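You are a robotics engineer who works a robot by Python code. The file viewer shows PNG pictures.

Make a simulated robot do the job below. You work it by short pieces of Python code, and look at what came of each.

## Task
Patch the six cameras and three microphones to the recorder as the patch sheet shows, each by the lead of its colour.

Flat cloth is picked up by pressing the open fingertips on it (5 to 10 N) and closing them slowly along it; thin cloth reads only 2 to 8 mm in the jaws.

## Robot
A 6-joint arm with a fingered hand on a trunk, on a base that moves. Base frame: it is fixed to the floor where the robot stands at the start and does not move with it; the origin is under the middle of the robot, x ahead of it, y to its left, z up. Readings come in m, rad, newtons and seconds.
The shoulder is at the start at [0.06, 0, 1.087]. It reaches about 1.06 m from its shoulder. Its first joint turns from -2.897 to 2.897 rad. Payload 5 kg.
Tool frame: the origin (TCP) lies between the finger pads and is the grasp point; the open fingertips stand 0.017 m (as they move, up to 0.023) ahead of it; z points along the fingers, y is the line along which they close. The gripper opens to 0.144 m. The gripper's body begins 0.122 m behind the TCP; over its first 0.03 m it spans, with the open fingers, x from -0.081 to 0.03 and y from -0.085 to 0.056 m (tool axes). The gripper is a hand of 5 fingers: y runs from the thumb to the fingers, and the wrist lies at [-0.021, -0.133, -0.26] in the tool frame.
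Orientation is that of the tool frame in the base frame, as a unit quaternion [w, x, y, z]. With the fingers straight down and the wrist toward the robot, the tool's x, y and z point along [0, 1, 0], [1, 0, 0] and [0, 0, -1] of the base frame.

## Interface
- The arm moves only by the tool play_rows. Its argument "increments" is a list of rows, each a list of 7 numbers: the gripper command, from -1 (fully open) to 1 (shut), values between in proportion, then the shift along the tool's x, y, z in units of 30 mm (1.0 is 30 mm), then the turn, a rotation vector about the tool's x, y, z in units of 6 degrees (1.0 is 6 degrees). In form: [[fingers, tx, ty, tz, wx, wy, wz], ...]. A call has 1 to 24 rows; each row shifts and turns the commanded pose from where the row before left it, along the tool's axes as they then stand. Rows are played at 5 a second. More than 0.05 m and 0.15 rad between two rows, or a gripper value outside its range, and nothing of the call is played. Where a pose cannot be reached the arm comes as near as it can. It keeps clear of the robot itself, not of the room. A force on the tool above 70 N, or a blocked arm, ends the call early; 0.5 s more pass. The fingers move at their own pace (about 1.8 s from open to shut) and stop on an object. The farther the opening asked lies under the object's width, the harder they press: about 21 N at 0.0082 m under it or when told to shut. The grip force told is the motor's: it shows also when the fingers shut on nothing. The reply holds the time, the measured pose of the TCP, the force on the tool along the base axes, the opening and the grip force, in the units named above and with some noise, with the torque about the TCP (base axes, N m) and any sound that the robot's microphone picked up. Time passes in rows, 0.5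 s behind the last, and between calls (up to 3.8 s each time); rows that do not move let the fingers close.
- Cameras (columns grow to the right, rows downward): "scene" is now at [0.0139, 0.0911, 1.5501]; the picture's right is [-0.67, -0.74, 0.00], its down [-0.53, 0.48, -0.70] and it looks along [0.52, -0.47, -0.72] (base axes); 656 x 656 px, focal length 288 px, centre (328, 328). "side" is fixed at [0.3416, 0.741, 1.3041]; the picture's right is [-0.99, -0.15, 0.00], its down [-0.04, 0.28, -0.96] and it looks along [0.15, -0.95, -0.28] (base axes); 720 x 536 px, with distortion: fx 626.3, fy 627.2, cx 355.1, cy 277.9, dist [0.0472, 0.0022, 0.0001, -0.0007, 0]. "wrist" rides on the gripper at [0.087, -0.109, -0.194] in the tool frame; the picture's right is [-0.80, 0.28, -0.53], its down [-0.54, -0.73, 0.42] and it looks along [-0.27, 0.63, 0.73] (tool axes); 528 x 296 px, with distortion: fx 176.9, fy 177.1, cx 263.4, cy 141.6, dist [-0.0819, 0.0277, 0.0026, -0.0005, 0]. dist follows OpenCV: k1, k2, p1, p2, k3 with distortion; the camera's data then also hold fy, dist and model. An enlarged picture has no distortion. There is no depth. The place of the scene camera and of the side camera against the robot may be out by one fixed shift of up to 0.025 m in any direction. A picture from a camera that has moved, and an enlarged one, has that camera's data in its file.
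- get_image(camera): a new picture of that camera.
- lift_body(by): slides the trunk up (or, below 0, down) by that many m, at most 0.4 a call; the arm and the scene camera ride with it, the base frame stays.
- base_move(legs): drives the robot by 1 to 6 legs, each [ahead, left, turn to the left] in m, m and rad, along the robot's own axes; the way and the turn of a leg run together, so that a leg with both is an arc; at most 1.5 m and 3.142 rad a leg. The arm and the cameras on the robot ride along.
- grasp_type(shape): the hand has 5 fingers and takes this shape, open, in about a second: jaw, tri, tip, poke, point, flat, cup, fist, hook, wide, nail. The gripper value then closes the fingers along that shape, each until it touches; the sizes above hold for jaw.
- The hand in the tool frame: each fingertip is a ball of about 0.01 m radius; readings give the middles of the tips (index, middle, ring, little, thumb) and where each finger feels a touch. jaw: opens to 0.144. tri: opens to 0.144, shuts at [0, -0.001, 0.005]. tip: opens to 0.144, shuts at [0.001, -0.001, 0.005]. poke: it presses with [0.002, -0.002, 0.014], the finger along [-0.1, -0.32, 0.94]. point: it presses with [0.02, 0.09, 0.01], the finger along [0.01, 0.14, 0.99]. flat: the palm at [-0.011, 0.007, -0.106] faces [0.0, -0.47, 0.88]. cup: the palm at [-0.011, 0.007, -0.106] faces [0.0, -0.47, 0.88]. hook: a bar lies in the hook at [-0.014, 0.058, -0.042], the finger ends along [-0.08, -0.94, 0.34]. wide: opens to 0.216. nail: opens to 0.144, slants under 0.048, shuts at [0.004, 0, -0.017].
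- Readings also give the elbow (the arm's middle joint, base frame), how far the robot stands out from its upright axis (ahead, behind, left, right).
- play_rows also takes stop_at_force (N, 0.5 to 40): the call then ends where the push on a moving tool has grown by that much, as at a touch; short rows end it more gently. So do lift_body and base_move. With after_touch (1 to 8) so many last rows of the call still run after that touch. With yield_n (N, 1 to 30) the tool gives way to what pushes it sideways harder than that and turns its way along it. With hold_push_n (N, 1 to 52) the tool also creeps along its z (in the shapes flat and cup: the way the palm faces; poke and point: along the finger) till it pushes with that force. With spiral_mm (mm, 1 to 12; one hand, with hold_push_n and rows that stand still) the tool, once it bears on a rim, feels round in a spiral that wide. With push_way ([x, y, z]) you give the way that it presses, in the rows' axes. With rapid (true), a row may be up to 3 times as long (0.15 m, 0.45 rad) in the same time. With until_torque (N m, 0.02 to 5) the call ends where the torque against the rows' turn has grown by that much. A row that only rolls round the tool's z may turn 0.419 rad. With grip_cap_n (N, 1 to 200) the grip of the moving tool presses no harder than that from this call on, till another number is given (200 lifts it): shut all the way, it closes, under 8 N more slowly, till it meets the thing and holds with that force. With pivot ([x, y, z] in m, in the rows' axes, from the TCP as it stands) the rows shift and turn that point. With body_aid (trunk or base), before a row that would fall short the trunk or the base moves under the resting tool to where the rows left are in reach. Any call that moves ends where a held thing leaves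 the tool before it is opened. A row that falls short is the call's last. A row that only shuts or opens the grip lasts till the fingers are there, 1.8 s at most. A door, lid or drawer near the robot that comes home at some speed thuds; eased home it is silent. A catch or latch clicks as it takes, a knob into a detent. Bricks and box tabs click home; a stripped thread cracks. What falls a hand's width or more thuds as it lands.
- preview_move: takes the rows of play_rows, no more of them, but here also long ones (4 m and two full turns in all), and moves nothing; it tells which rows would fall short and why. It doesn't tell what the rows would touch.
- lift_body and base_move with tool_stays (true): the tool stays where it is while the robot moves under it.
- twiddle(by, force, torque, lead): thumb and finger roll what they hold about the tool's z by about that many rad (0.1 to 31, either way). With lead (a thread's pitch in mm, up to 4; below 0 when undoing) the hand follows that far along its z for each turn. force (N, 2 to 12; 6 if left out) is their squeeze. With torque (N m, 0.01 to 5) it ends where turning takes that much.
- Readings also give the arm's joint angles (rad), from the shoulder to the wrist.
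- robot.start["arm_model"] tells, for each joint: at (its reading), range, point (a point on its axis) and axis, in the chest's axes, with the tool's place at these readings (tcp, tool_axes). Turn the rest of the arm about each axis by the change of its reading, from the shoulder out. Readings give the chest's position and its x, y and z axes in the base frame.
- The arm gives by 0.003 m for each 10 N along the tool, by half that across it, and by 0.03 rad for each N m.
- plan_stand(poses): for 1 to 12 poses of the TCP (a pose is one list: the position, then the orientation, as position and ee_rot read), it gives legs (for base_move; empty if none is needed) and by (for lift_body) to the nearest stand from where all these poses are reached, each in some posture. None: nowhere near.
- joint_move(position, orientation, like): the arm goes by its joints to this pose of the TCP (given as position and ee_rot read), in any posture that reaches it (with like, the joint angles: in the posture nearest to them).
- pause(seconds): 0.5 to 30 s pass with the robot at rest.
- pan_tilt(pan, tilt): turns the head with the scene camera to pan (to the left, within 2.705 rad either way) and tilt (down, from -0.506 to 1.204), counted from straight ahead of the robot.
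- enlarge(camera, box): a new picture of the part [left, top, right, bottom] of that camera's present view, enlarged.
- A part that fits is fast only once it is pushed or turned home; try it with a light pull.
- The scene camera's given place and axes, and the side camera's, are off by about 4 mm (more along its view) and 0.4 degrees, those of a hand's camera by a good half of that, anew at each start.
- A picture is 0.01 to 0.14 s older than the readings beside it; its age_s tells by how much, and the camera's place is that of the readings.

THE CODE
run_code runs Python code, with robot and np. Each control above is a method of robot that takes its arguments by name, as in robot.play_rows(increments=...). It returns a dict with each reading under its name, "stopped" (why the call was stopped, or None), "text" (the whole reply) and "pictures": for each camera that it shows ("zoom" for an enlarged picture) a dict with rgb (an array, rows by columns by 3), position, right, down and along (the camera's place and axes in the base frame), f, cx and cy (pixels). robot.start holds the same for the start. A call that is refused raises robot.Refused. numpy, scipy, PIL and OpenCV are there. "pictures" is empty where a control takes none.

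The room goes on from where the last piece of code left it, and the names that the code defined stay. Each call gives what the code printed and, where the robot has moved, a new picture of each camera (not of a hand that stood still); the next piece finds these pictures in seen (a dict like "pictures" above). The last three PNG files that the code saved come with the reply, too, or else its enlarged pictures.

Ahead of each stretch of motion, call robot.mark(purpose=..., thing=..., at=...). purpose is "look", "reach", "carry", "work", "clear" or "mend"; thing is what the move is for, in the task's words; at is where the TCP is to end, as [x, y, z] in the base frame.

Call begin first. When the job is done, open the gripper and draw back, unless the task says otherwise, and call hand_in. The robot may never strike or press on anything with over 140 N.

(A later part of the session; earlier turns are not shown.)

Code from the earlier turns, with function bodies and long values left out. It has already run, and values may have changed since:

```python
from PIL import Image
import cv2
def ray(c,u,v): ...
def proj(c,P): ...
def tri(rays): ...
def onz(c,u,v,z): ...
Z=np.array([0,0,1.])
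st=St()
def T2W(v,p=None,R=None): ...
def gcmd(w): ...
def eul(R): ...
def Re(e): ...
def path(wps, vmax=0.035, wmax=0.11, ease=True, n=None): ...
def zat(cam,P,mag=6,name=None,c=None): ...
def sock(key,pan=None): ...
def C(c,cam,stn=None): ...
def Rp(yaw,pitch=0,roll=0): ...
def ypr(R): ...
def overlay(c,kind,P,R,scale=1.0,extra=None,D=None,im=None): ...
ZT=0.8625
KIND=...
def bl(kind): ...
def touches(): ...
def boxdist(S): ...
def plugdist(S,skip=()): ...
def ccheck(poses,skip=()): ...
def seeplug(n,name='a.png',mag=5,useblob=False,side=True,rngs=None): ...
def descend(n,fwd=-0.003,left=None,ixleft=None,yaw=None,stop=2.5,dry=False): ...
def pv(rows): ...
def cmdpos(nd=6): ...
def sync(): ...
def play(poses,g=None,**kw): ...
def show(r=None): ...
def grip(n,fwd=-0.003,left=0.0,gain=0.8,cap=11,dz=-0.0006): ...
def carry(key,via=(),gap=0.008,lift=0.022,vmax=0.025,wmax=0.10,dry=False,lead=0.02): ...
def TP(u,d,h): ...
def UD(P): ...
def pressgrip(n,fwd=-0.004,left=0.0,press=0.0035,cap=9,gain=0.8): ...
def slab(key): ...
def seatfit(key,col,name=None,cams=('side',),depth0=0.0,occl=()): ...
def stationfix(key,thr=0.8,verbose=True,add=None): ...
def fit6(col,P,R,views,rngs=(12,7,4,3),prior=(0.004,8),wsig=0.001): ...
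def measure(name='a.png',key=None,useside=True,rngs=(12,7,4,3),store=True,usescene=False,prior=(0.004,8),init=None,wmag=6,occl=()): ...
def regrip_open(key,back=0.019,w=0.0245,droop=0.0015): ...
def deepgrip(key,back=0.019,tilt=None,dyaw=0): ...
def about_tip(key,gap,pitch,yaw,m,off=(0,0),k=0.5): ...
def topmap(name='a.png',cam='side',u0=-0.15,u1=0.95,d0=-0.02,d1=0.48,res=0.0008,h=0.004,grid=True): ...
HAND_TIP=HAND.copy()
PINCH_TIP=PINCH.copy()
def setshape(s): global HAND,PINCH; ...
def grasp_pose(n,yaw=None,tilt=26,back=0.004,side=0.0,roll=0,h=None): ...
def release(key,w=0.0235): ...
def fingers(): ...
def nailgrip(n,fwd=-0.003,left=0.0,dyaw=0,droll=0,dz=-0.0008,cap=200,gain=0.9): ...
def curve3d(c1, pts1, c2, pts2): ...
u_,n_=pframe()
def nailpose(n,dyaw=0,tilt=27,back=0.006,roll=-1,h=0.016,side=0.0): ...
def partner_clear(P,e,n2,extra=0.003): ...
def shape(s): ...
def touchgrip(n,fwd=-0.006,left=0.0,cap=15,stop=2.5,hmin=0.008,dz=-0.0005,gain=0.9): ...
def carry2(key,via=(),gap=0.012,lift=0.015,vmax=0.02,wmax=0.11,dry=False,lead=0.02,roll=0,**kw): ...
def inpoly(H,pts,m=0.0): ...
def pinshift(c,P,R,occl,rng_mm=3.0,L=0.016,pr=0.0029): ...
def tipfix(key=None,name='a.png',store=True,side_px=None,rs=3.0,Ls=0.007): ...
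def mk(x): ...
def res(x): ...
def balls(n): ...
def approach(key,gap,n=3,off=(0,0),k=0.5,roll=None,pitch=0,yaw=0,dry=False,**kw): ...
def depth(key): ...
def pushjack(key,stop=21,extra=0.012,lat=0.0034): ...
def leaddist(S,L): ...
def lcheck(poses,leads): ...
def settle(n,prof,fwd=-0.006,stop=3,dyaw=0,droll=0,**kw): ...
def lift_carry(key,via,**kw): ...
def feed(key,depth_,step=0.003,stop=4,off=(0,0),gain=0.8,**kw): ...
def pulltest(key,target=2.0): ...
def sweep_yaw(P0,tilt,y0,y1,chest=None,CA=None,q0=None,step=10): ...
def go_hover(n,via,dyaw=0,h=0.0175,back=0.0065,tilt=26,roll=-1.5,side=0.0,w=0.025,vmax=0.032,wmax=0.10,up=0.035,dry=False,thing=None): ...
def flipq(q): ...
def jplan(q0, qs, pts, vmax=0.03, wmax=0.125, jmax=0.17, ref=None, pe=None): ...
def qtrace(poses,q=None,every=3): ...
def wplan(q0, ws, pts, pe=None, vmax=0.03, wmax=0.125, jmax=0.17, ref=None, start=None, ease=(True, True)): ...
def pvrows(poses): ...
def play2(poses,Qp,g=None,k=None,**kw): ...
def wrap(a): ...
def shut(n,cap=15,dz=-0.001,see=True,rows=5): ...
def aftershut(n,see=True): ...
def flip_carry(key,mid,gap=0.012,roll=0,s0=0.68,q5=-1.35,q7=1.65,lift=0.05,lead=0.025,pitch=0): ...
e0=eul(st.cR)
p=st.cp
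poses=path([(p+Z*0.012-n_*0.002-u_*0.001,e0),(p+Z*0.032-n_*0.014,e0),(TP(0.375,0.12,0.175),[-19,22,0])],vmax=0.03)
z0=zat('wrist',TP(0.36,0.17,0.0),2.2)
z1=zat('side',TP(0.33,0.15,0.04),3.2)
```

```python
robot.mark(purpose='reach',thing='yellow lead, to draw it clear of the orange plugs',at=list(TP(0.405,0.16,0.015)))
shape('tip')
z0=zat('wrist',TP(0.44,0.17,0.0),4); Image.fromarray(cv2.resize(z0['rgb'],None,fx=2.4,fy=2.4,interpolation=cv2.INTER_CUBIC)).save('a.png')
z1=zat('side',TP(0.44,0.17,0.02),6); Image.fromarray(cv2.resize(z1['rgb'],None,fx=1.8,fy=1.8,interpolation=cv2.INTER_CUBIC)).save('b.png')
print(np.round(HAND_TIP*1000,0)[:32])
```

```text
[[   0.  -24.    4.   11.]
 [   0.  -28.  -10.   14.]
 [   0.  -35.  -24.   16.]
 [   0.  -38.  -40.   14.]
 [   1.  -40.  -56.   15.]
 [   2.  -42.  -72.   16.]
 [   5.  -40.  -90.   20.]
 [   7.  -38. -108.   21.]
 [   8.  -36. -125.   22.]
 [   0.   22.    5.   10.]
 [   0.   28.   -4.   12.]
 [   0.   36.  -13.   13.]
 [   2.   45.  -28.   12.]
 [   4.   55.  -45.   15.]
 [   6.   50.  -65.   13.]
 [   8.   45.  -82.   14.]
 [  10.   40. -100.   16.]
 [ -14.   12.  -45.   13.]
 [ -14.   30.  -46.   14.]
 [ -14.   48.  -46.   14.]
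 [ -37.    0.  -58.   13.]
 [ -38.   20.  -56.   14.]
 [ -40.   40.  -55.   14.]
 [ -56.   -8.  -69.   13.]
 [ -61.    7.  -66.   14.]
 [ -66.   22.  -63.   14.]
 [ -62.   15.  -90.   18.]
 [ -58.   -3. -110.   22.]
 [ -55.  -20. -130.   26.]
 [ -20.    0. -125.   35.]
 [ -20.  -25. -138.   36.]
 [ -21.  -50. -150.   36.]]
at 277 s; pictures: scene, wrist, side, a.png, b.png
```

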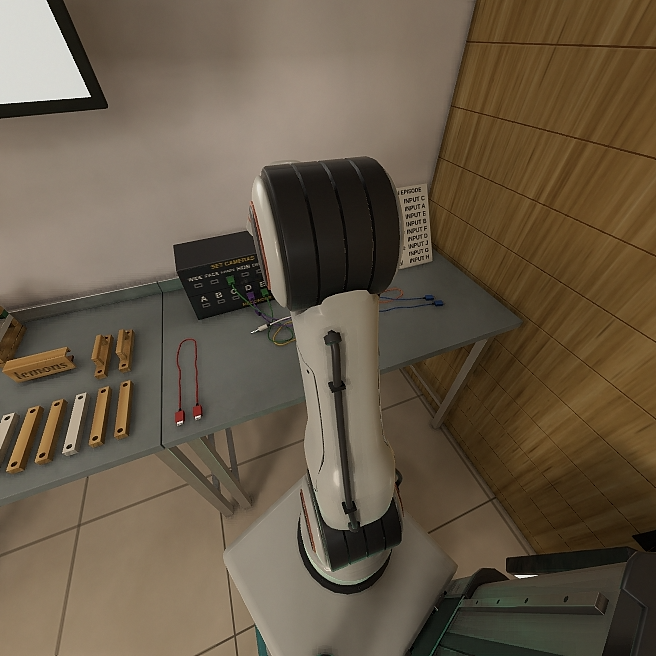

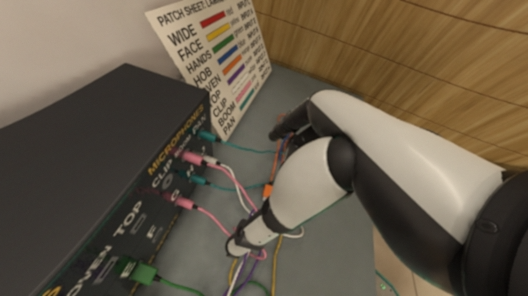

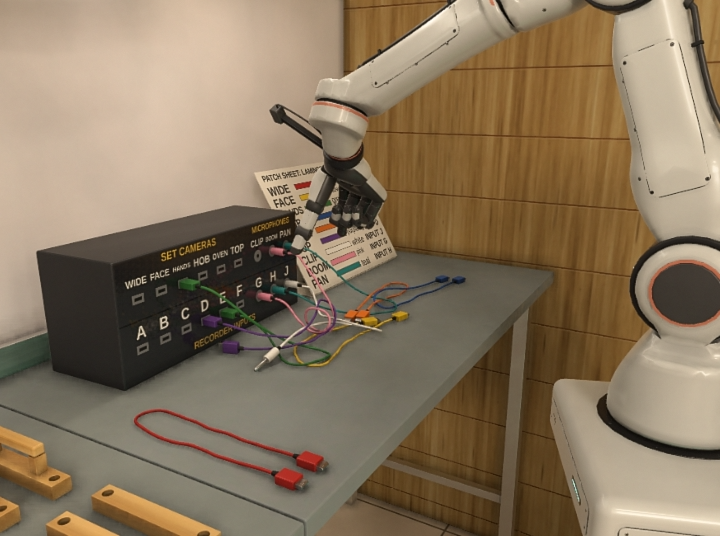

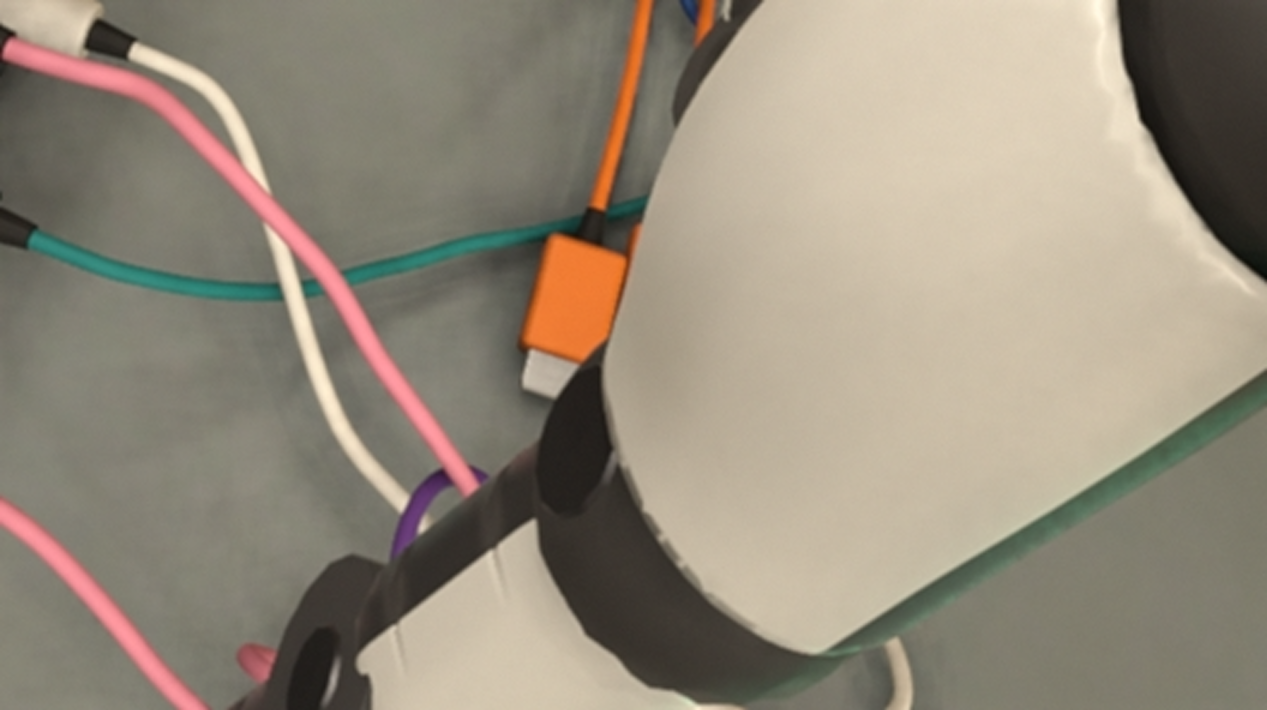

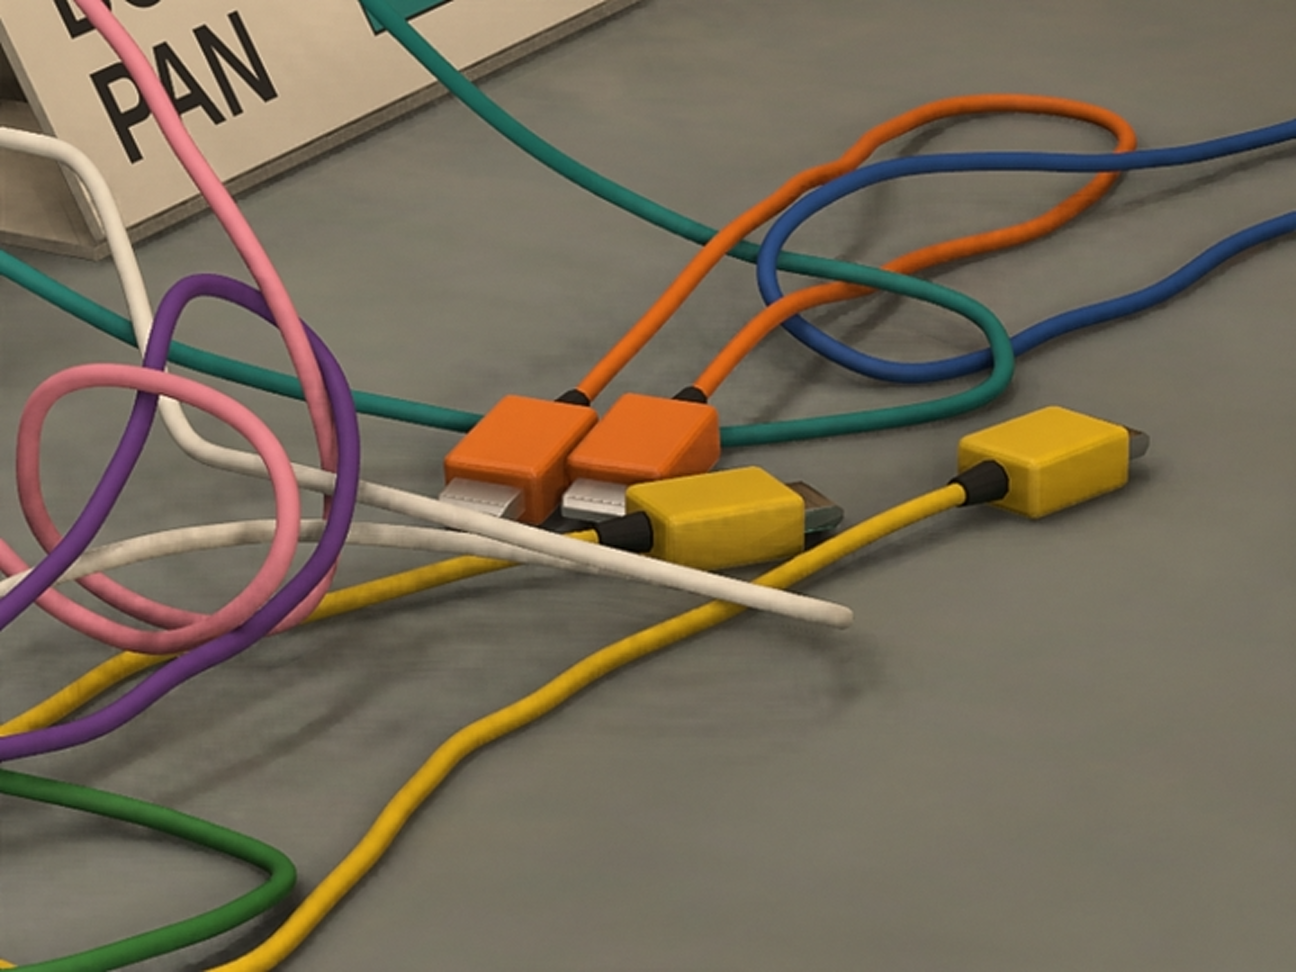

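```python
c=C(z1,'side')
for nm,px,h in (('y1 boot end',(598,538),0.006),('y1 lead',(450,572),0.004),('y1 lead',(330,603),0.004),('o1 tongue',(595,505),0.004),('o2 tongue',(475,508),0.003),('y2 lead',(700,615),0.003)):
    print(nm,UD(onz(c,px[0]/1.8,px[1]/1.8,ZT+h)).round(3))
def tippose(P,e): return np.array(P)-Re(e)@PINCH_TIP,e
e_=[-19,22,4]; Ph,_=tippose(TP(0.396,0.152,0.055),e_)
robot.mark(purpose='reach',thing='yellow lead, to draw it clear of the orange plugs',at=list(Ph))
poses=path([(TP(0.392,0.16,0.165),e_),(TP(0.40,0.178,0.11),e_),(Ph,e_)],vmax=0.011)
ccheck(poses); r=play(poses,1); show()
z0=zat('wrist',TP(0.41,0.165,0.01),4); cw=C(z0,'wrist'); im=cv2.resize(z0['rgb'],None,fx=2.4,fy=2.4,interpolation=cv2.INTER_CUBIC)
def marks(c,im,sc,pts,col=(255,0,0)):
    for p in pts:
        uv=(proj(c,p)+.5)*sc; cv2.circle(im,(int(uv[0]),int(uv[1])),5,col,2)
    return im
B=[T2W(st.r['fingertips'][i]) for i in (0,4)]; foot=[np.r_[b[:2],ZT] for b in B]
Image.fromarray(marks(cw,im,2.4,foot)).save('a.png')
z1=zat('side',TP(0.41,0.17,0.04),6); Image.fromarray(marks(C(z1,'side'),cv2.resize(z1['rgb'],None,fx=1.5,fy=1.5,interpolation=cv2.INTER_CUBIC),1.5,foot)).save('b.png')
```

```text
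y1 boot end [0.412 0.18  0.006]
y1 lead [0.389 0.163 0.004]
y1 lead [0.365 0.151 0.004]
o1 tongue [0.432 0.169 0.004]
o2 tongue [0.422 0.149 0.003]
y2 lead [0.393 0.21  0.003]
rows 17, box 110 mm (row 0, ball 43), plugs 78 mm (row 0, ball 44), table 40, joint step 0.04, ik err 0.0001, q [ 0.53  0.28  0.    2.05 -1.22  0.67  2.15]
t 280.7 p [ 0.5315 -0.3818  0.9189] eul [-18.9  21.9   3.8] | off cmd (in,right,up) -3.1 2.0 0.3 | F back -1.4 right 0.0 up 1.2 | open 0.0212 grip 0.0
  tips [0.0005, 0.0176, 0.0065] [-0.0004, -0.027, 0.0034] touch None q [ 0.532  0.281  2.053 -1.22   0.67   2.152]
at 281 s; pictures: scene, wrist, side, a.png, b.png
```

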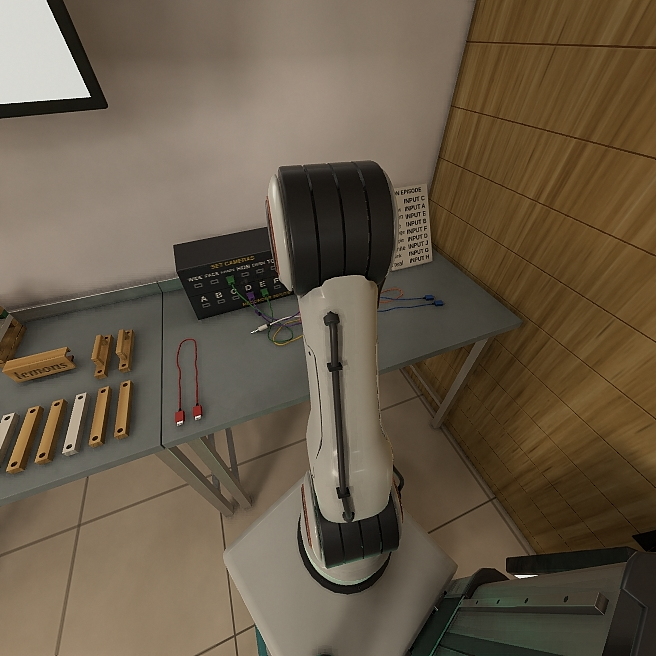

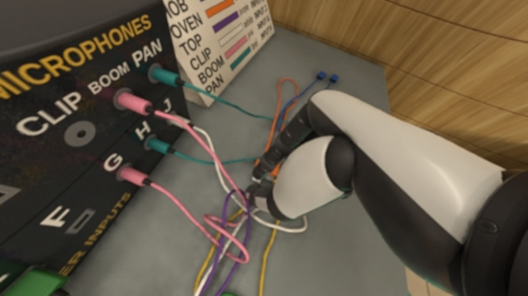

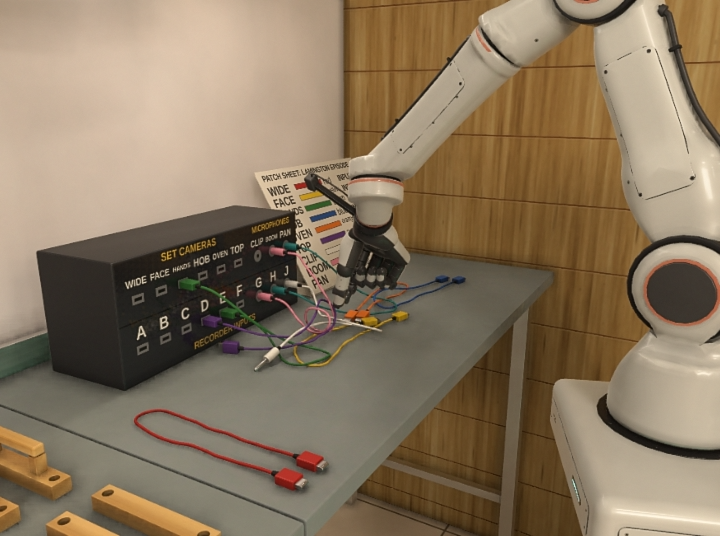

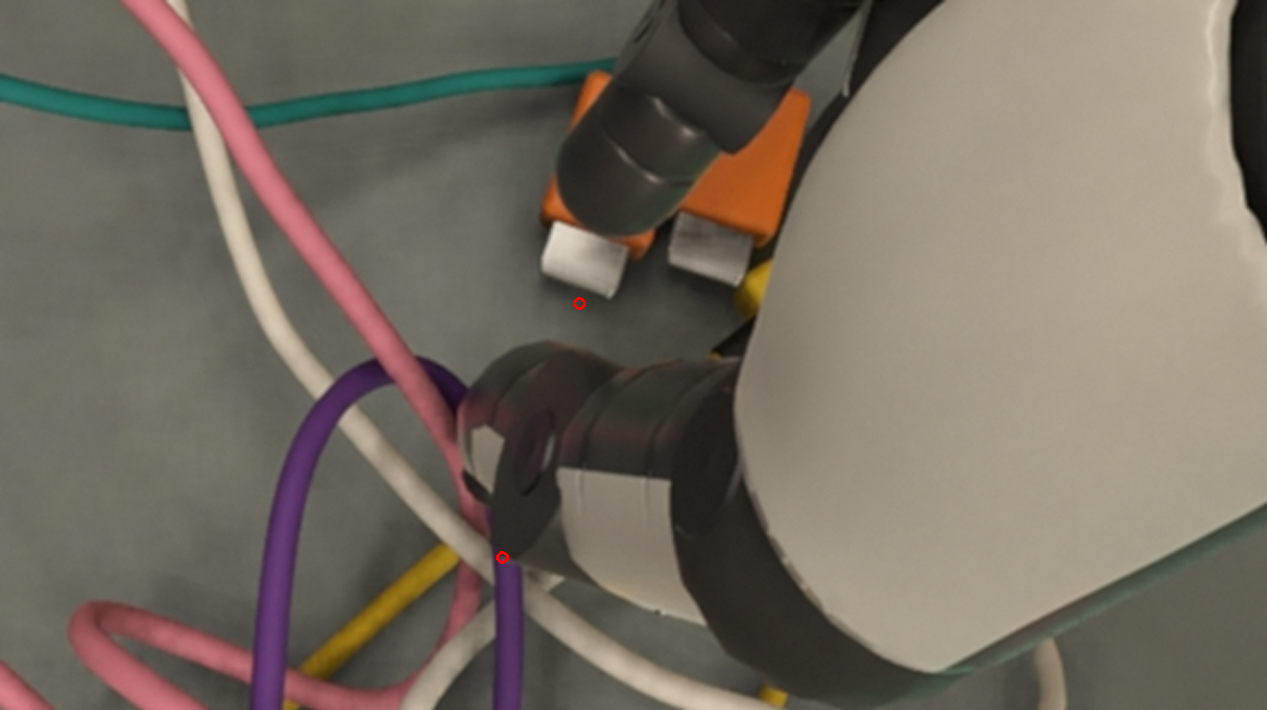

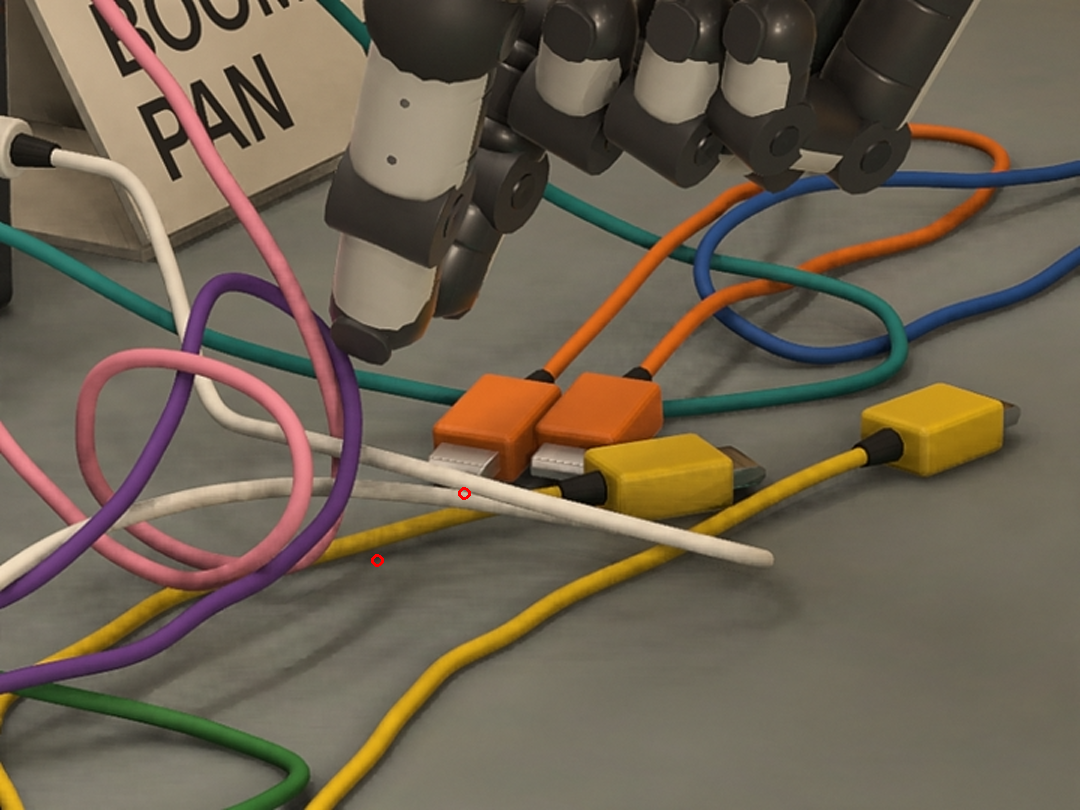

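```python
Pg,_=tippose(TP(0.4005,0.1455,0.020),e_); R_=Re(e_)
poses=[(st.cp,st.cR)]+[(Pg+Z*x+(st.cp-Pg-Z*0.035)*k,R_) for x,k in ((0.033,0.5),(0.027,0.1),(0.019,0),(0.011,0),(0.004,0),(0,0))]+[(Pg-Z*x,R_) for x in (0.002,0.0035,0.005,0.0065,0.008)]
r=play(poses,1,stop_at_force=3); show()
B=[T2W(st.r['fingertips'][i]) for i in (0,4)]; print([UD(b).round(4) for b in B])
z1=zat('side',TP(0.41,0.17,0.02),6); Image.fromarray(cv2.resize(z1['rgb'],None,fx=1.5,fy=1.5,interpolation=cv2.INTER_CUBIC)).save('b.png')
z0=zat('wrist',TP(0.41,0.165,0.01),4); Image.fromarray(cv2.resize(z0['rgb'],None,fx=2,fy=2,interpolation=cv2.INTER_CUBIC)).save('a.png')
```

```text
STOPPED: stopped in row 12: the force on the tool changed by as much as was asked; the commanded pose now lies on the r
t 284.7 p [ 0.5382 -0.3892  0.8769] eul [-18.9  21.9   3.9] | off cmd (in,right,up) -1.4 0.6 -0.3 | F back 0.1 right 0.8 up 0.4 | open 0.0 grip 20.9
  tips [0.0024, 0.0037, 0.0058] [-0.0001, -0.01, 0.0045] touch None q [ 0.539  0.379  2.04  -1.33   0.621  2.306]
[array([0.4071, 0.144 , 0.0125]), array([0.3935, 0.1472, 0.0137])]
at 285 s; pictures: scene, wrist, side, b.png, a.png
```

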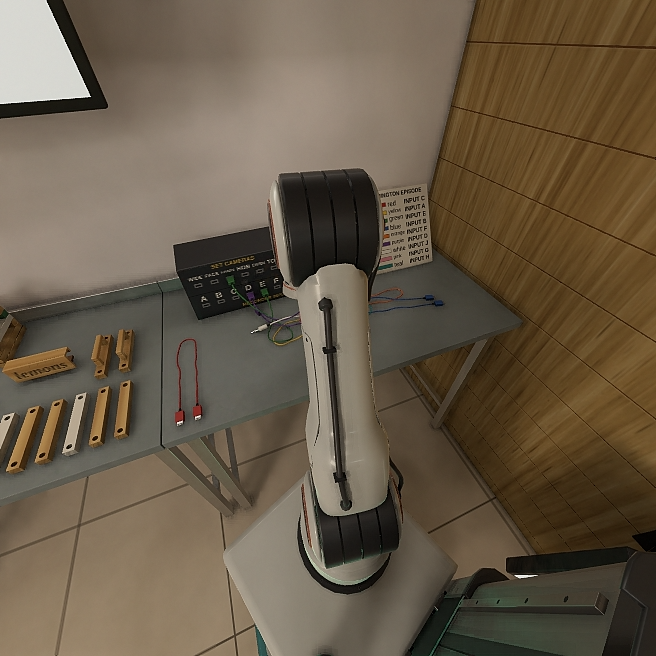

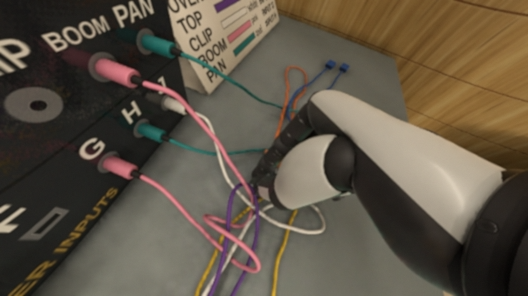

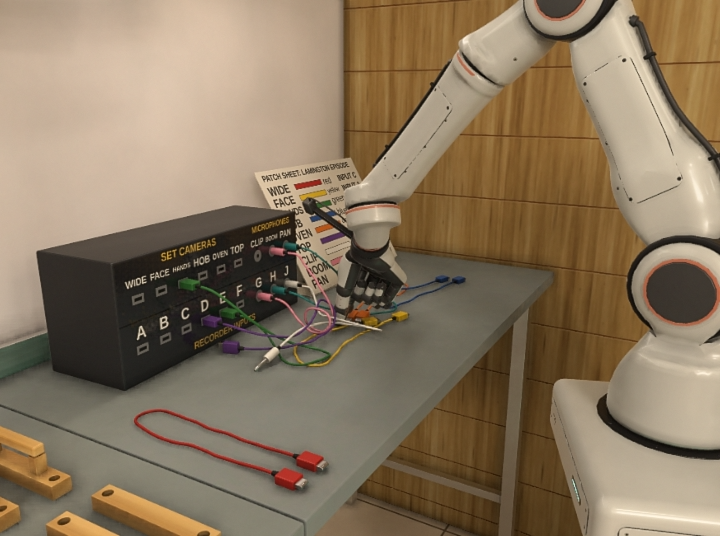

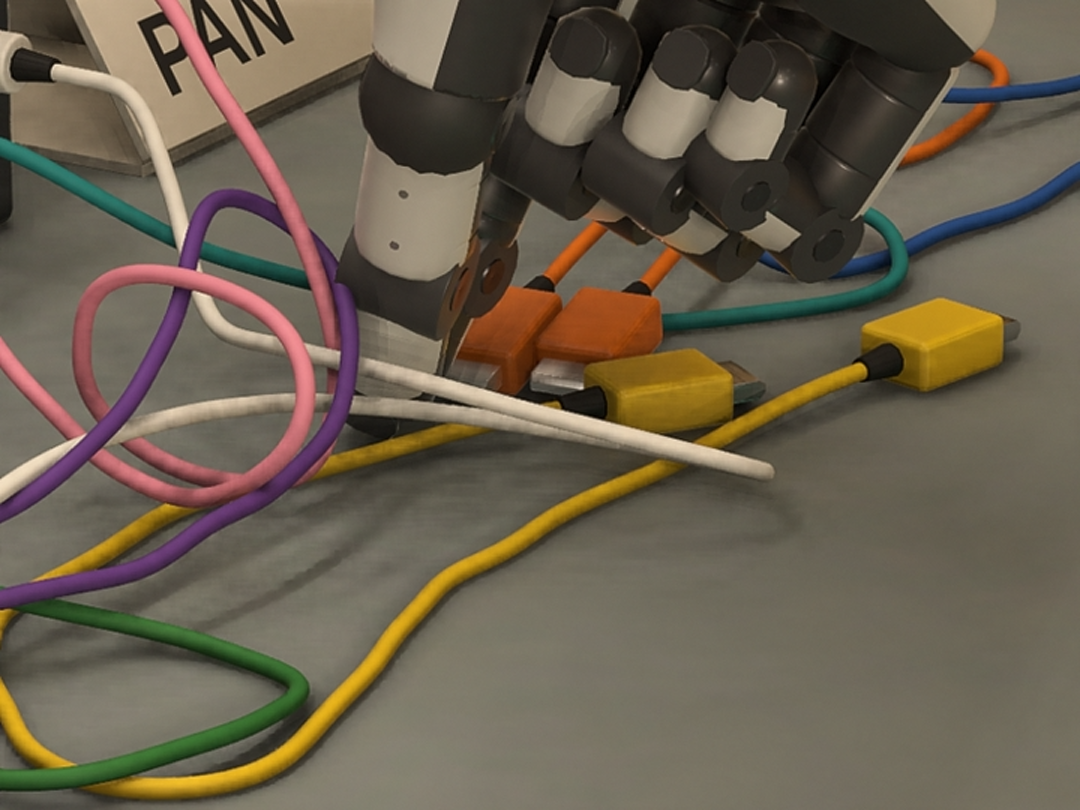

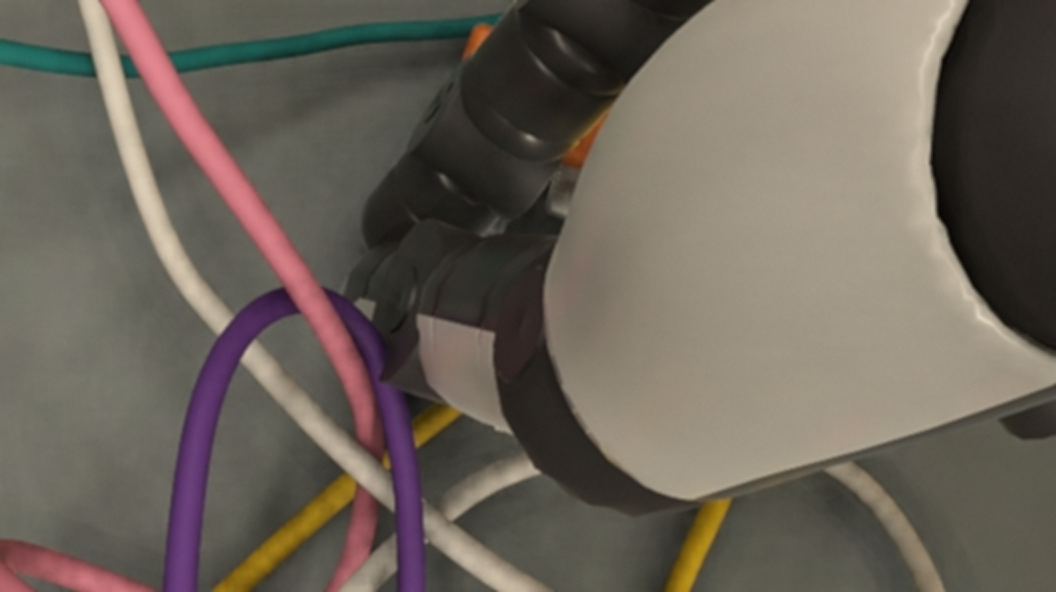

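```python
p0=st.cp.copy()+Z*0.0002; e0=eul(st.cR)
def off(du,dd,dh=0): return p0+u_*du-n_*dd+Z*dh
robot.mark(purpose='work',thing='yellow lead, drawn clear of the orange plugs',at=list(off(0.06,0.18)))
poses=path([(off(0.006,0.045),e0),(off(0.03,0.10),e0),(off(0.06,0.18),e0)],vmax=0.014)
ccheck(poses); r=play(poses); show()
z1=zat('side',TP(0.45,0.24,0.02),4); Image.fromarray(cv2.resize(z1['rgb'],None,fx=1.5,fy=1.5,interpolation=cv2.INTER_CUBIC)).save('b.png')
z0=zat('wrist',TP(0.45,0.22,0.0),2.5); Image.fromarray(cv2.resize(z0['rgb'],None,fx=2,fy=2,interpolation=cv2.INTER_CUBIC)).save('a.png')
```

```text
rows 16, box 136 mm (row 0, ball 41), plugs 105 mm (row 0, ball 11), table -1, joint step 0.04, ik err 0.0000, q [ 0.84  0.05  0.    2.5  -1.72  0.38  2.6 ]
t 289.5 p [ 0.3503 -0.388   0.8785] eul [-18.9  21.9   3.9] | off cmd (in,right,up) 0.5 0.6 1.1 | F back -0.2 right -0.6 up 0.1 | open 0.0 grip 20.9
  tips [0.0045, 0.0059, 0.0059] [-0.0005, -0.0083, 0.0048] touch None q [ 0.84   0.058  2.491 -1.71   0.384  2.592]
at 290 s; pictures: scene, wrist, side, b.png, a.png
```

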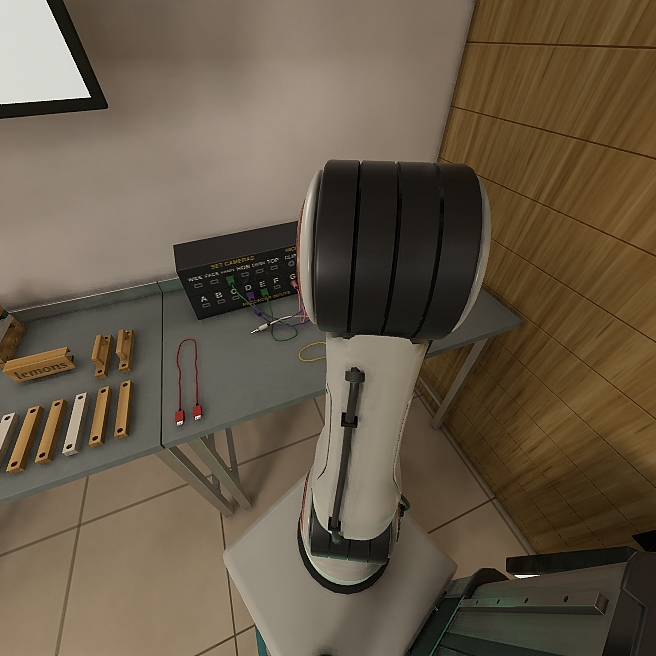

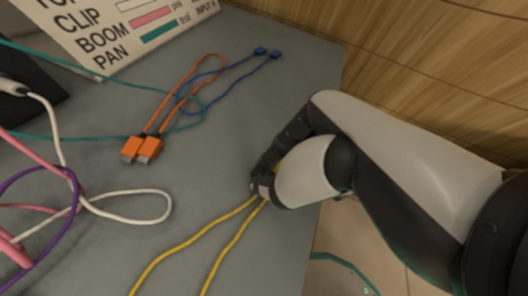

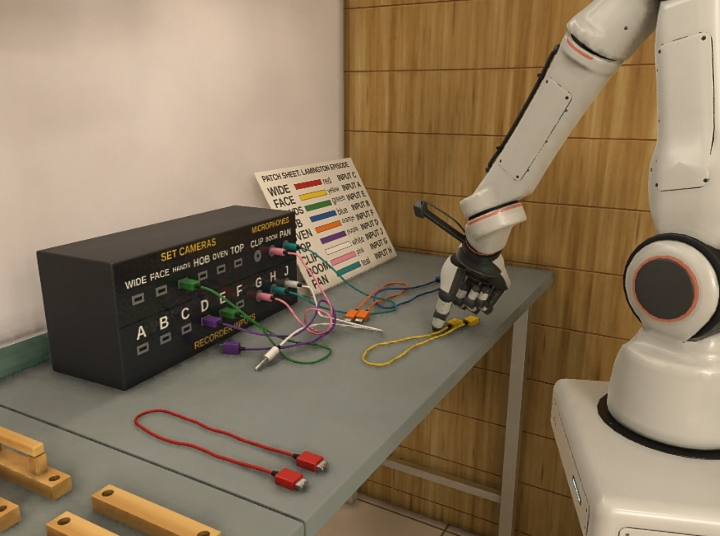

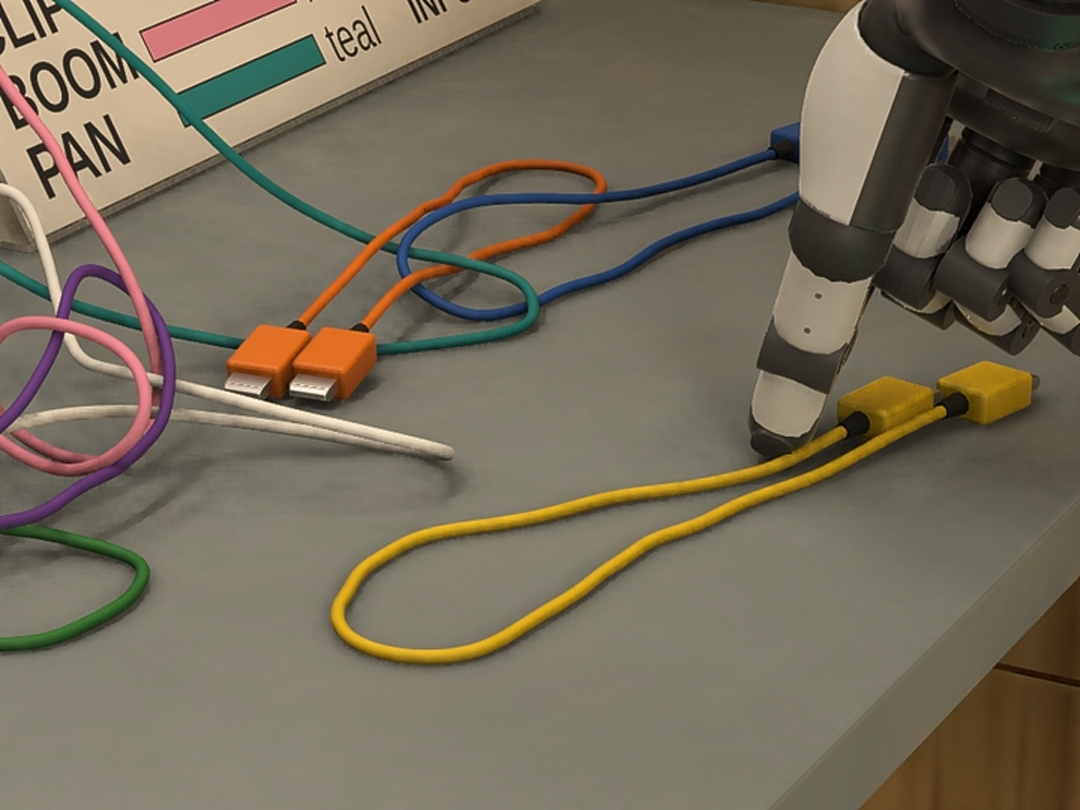

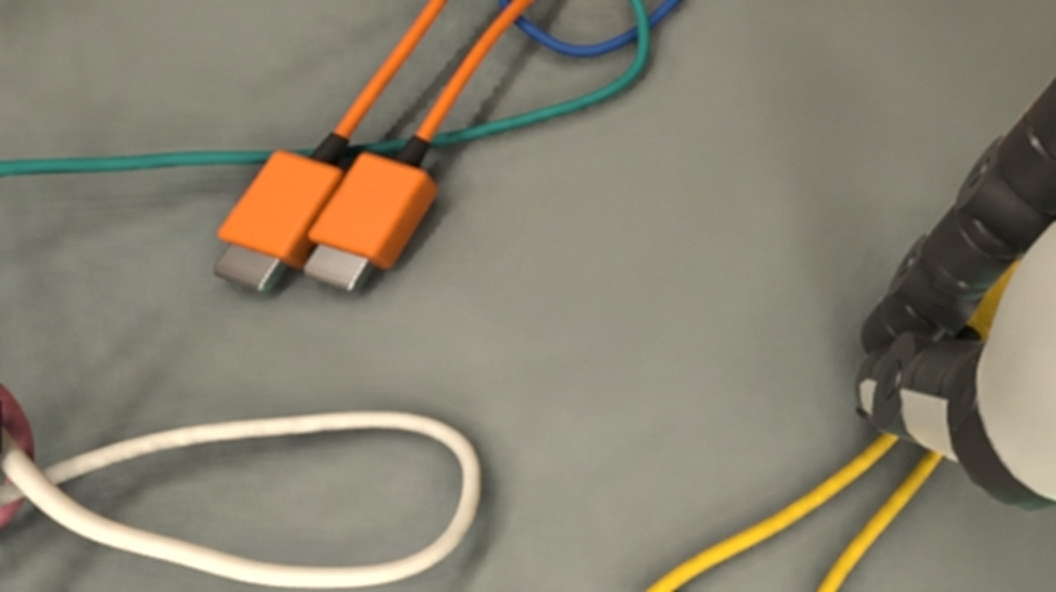

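```python
def fit_free(col,Pc,yaw,pitch=0,roll=0,cams=('wrist','side'),rngs=(12,7,4,3),prior=(0.004,10),name='a.png',mag=6,occ=()):
    kind=KIND[col]; R=Rp(yaw,pitch,roll); P=Pc+R@[bl(kind)/2,0,0]; th,ix,rest=fingers()
    cs_=[C(zat(cam,Pc,mag),cam) for cam in cams]; views=[(c,(th+ix if cam=='wrist' else [])+list(occ)) for c,cam in zip(cs_,cams)]
    P,R,Es,e=fit6(col,P,R,views,rngs,prior,0.001); Pc=P-R@[bl(kind)/2,0,0]
    print(col,'centre',UD(Pc).round(4),'ypr',ypr(R).round(1),[len(E) for E in Es],round(e,2)); ims=[]
    for c,E in zip(cs_,Es):
        sc=7000/(c['f']/((Pc-c['position'])@c['along'])); im=overlay(c,kind,P,R,sc,E); uv=(proj(c,Pc)+.5)*sc-.5
        ims.append(cv2.getRectSubPix(im,(640,420),(float(round(uv[0]))+.5,float(round(uv[1]))+.5)))
    if name: Image.fromarray(np.concatenate(ims,1)).save(name)
    return Pc,R
cw=C(z0,'wrist'); cs=C(z1,'side')
def tri2(a,b,sa=2,sb=1.5): X,e=tri([ray(cw,a[0]/sa,a[1]/sa),ray(cs,b[0]/sb,b[1]/sb)])[:2]; return X
for nm,a,b in (('o1 top front left',(385,255),(338,372)),('o1 top front right',(308,232),(292,369)),('o1 top rear left',(435,178),(377,335)),('o1 boot end',(422,139),(362,325)),('o2 top front right',(218,230),(228,368)),('o2 boot end',(340,135),(300,322)),('o1 lead',(480,50),(400,290)),('o2 lead',(405,45),(350,272))):
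    print(nm,UD(tri2(a,b)).round(4))
O1=fit_free('orange',TP(0.452,0.169,0.011),85,-12,rngs=(7,4,3),name='a.png')
O2=fit_free('orange',TP(0.445,0.147,0.011),82,-12,rngs=(7,4,3),name='b.png')
```

```text
o1 top front left [0.4376 0.1793 0.0089]
o1 top front right [0.4357 0.1606 0.0088]
o1 top rear left [0.4614 0.1807 0.0152]
o1 boot end [0.4718 0.1692 0.014 ]
o2 top front right [0.4271 0.141  0.0088]
o2 boot end [0.463  0.15   0.0147]
o1 lead [0.5067 0.1654 0.016 ]
o2 lead [0.493  0.1528 0.0247]
orange centre [0.4492 0.1701 0.0079] ypr [75.4 -9.4  0.6] [76, 43] 0.04
orange centre [0.4408 0.1503 0.0079] ypr [ 75.2 -10.2   0.5] [38, 38] 0.03
at 293 s; pictures: a.png, b.png
```

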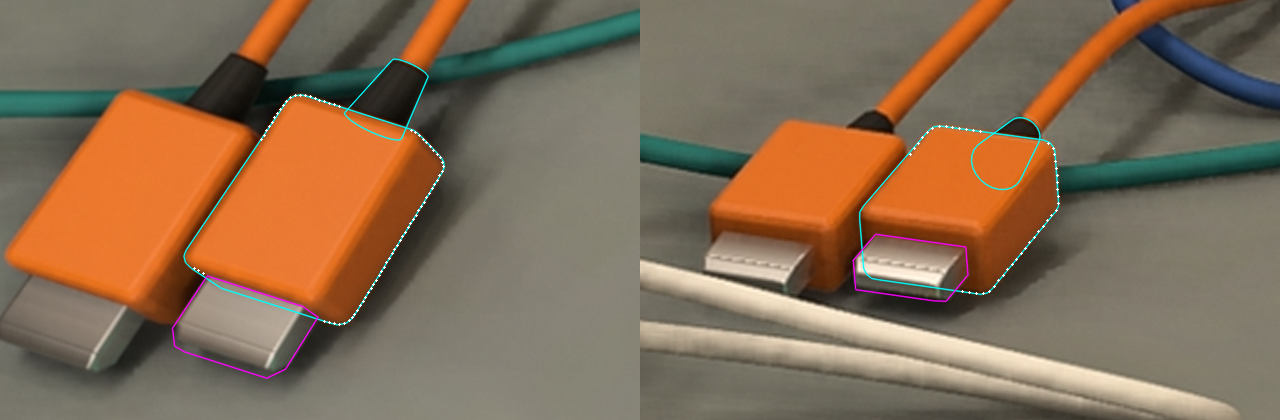

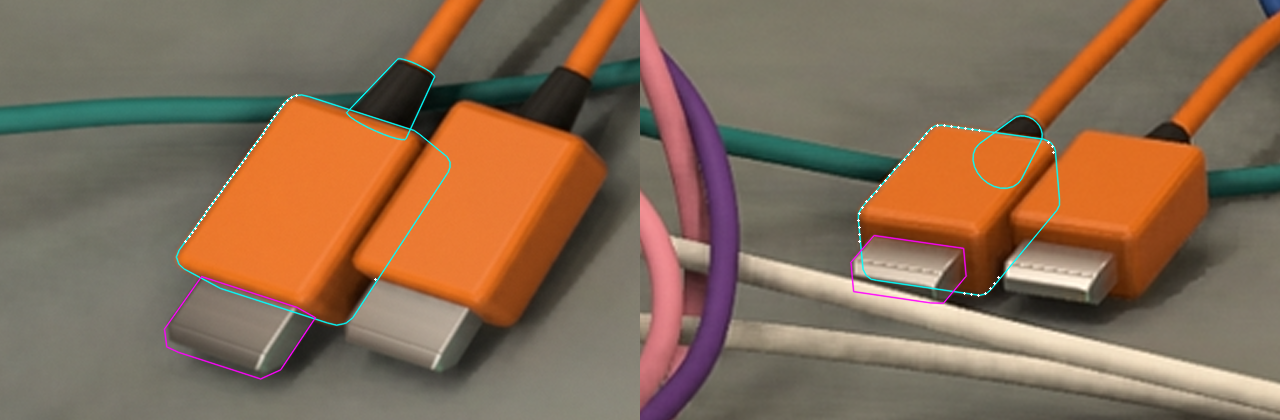

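```python
IX=lambda w:np.array([0.0,w/2+0.0095,0.0055])
e_=[-32,20,24]; R_=Re(e_); w_=0.04
tgt=TP(0.480,0.1585,0.040); Ph=tgt-R_@IX(w_)
robot.mark(purpose='reach',thing='orange lead, to part its two plugs',at=list(Ph))
e0=eul(st.cR)
poses=path([(st.cp+Z*0.012+n_*0.008,e0),(TP(0.46,0.27,0.07),[-24,21,12]),(Ph+Z*0.018-n_*0.015,e_),(Ph,e_)],vmax=0.022)
ccheck(poses); r=play(poses,[1,1]+[gcmd(w_)]*(len(poses)-2)); show()
B=[T2W(st.r['fingertips'][i]) for i in (0,4)]; print([UD(b).round(4) for b in B])
def twoviews(P,pts=(),mw=4,ms=6):
    global cw,cs
    z0=zat('wrist',P,mw); cw=C(z0,'wrist'); Image.fromarray(marks(cw,cv2.resize(z0['rgb'],None,fx=2,fy=2,interpolation=cv2.INTER_CUBIC),2,pts)).save('a.png')
    z1=zat('side',P,ms); cs=C(z1,'side'); Image.fromarray(marks(cs,cv2.resize(z1['rgb'],None,fx=1.5,fy=1.5,interpolation=cv2.INTER_CUBIC),1.5,pts)).save('b.png')
twoviews(TP(0.47,0.165,0.02),[np.r_[B[0][:2],ZT+0.016]])
```

```text
rows 12, box 142 mm (row 11, ball 43), plugs 101 mm (row 11, ball 43), table 6, joint step 0.25, ik err 0.0000, q [ 0.78  0.35  0.    1.89 -0.45  0.62  1.45]
t 296.6 p [ 0.5114 -0.4348  0.9157] eul [-31.9  20.   23.6] | off cmd (in,right,up) -0.4 1.1 0.0 | F back -0.7 right 0.8 up 0.1 | open 0.0394 grip 0.1
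  tips [0.0011, 0.0302, 0.0055] [-0.0006, -0.0316, 0.0046] touch None q [ 0.778  0.347  1.888 -0.463  0.62   1.464]
[array([0.482 , 0.158 , 0.0403]), array([0.4249, 0.1555, 0.0637])]
at 297 s; pictures: scene, wrist, side, a.png, b.png
```

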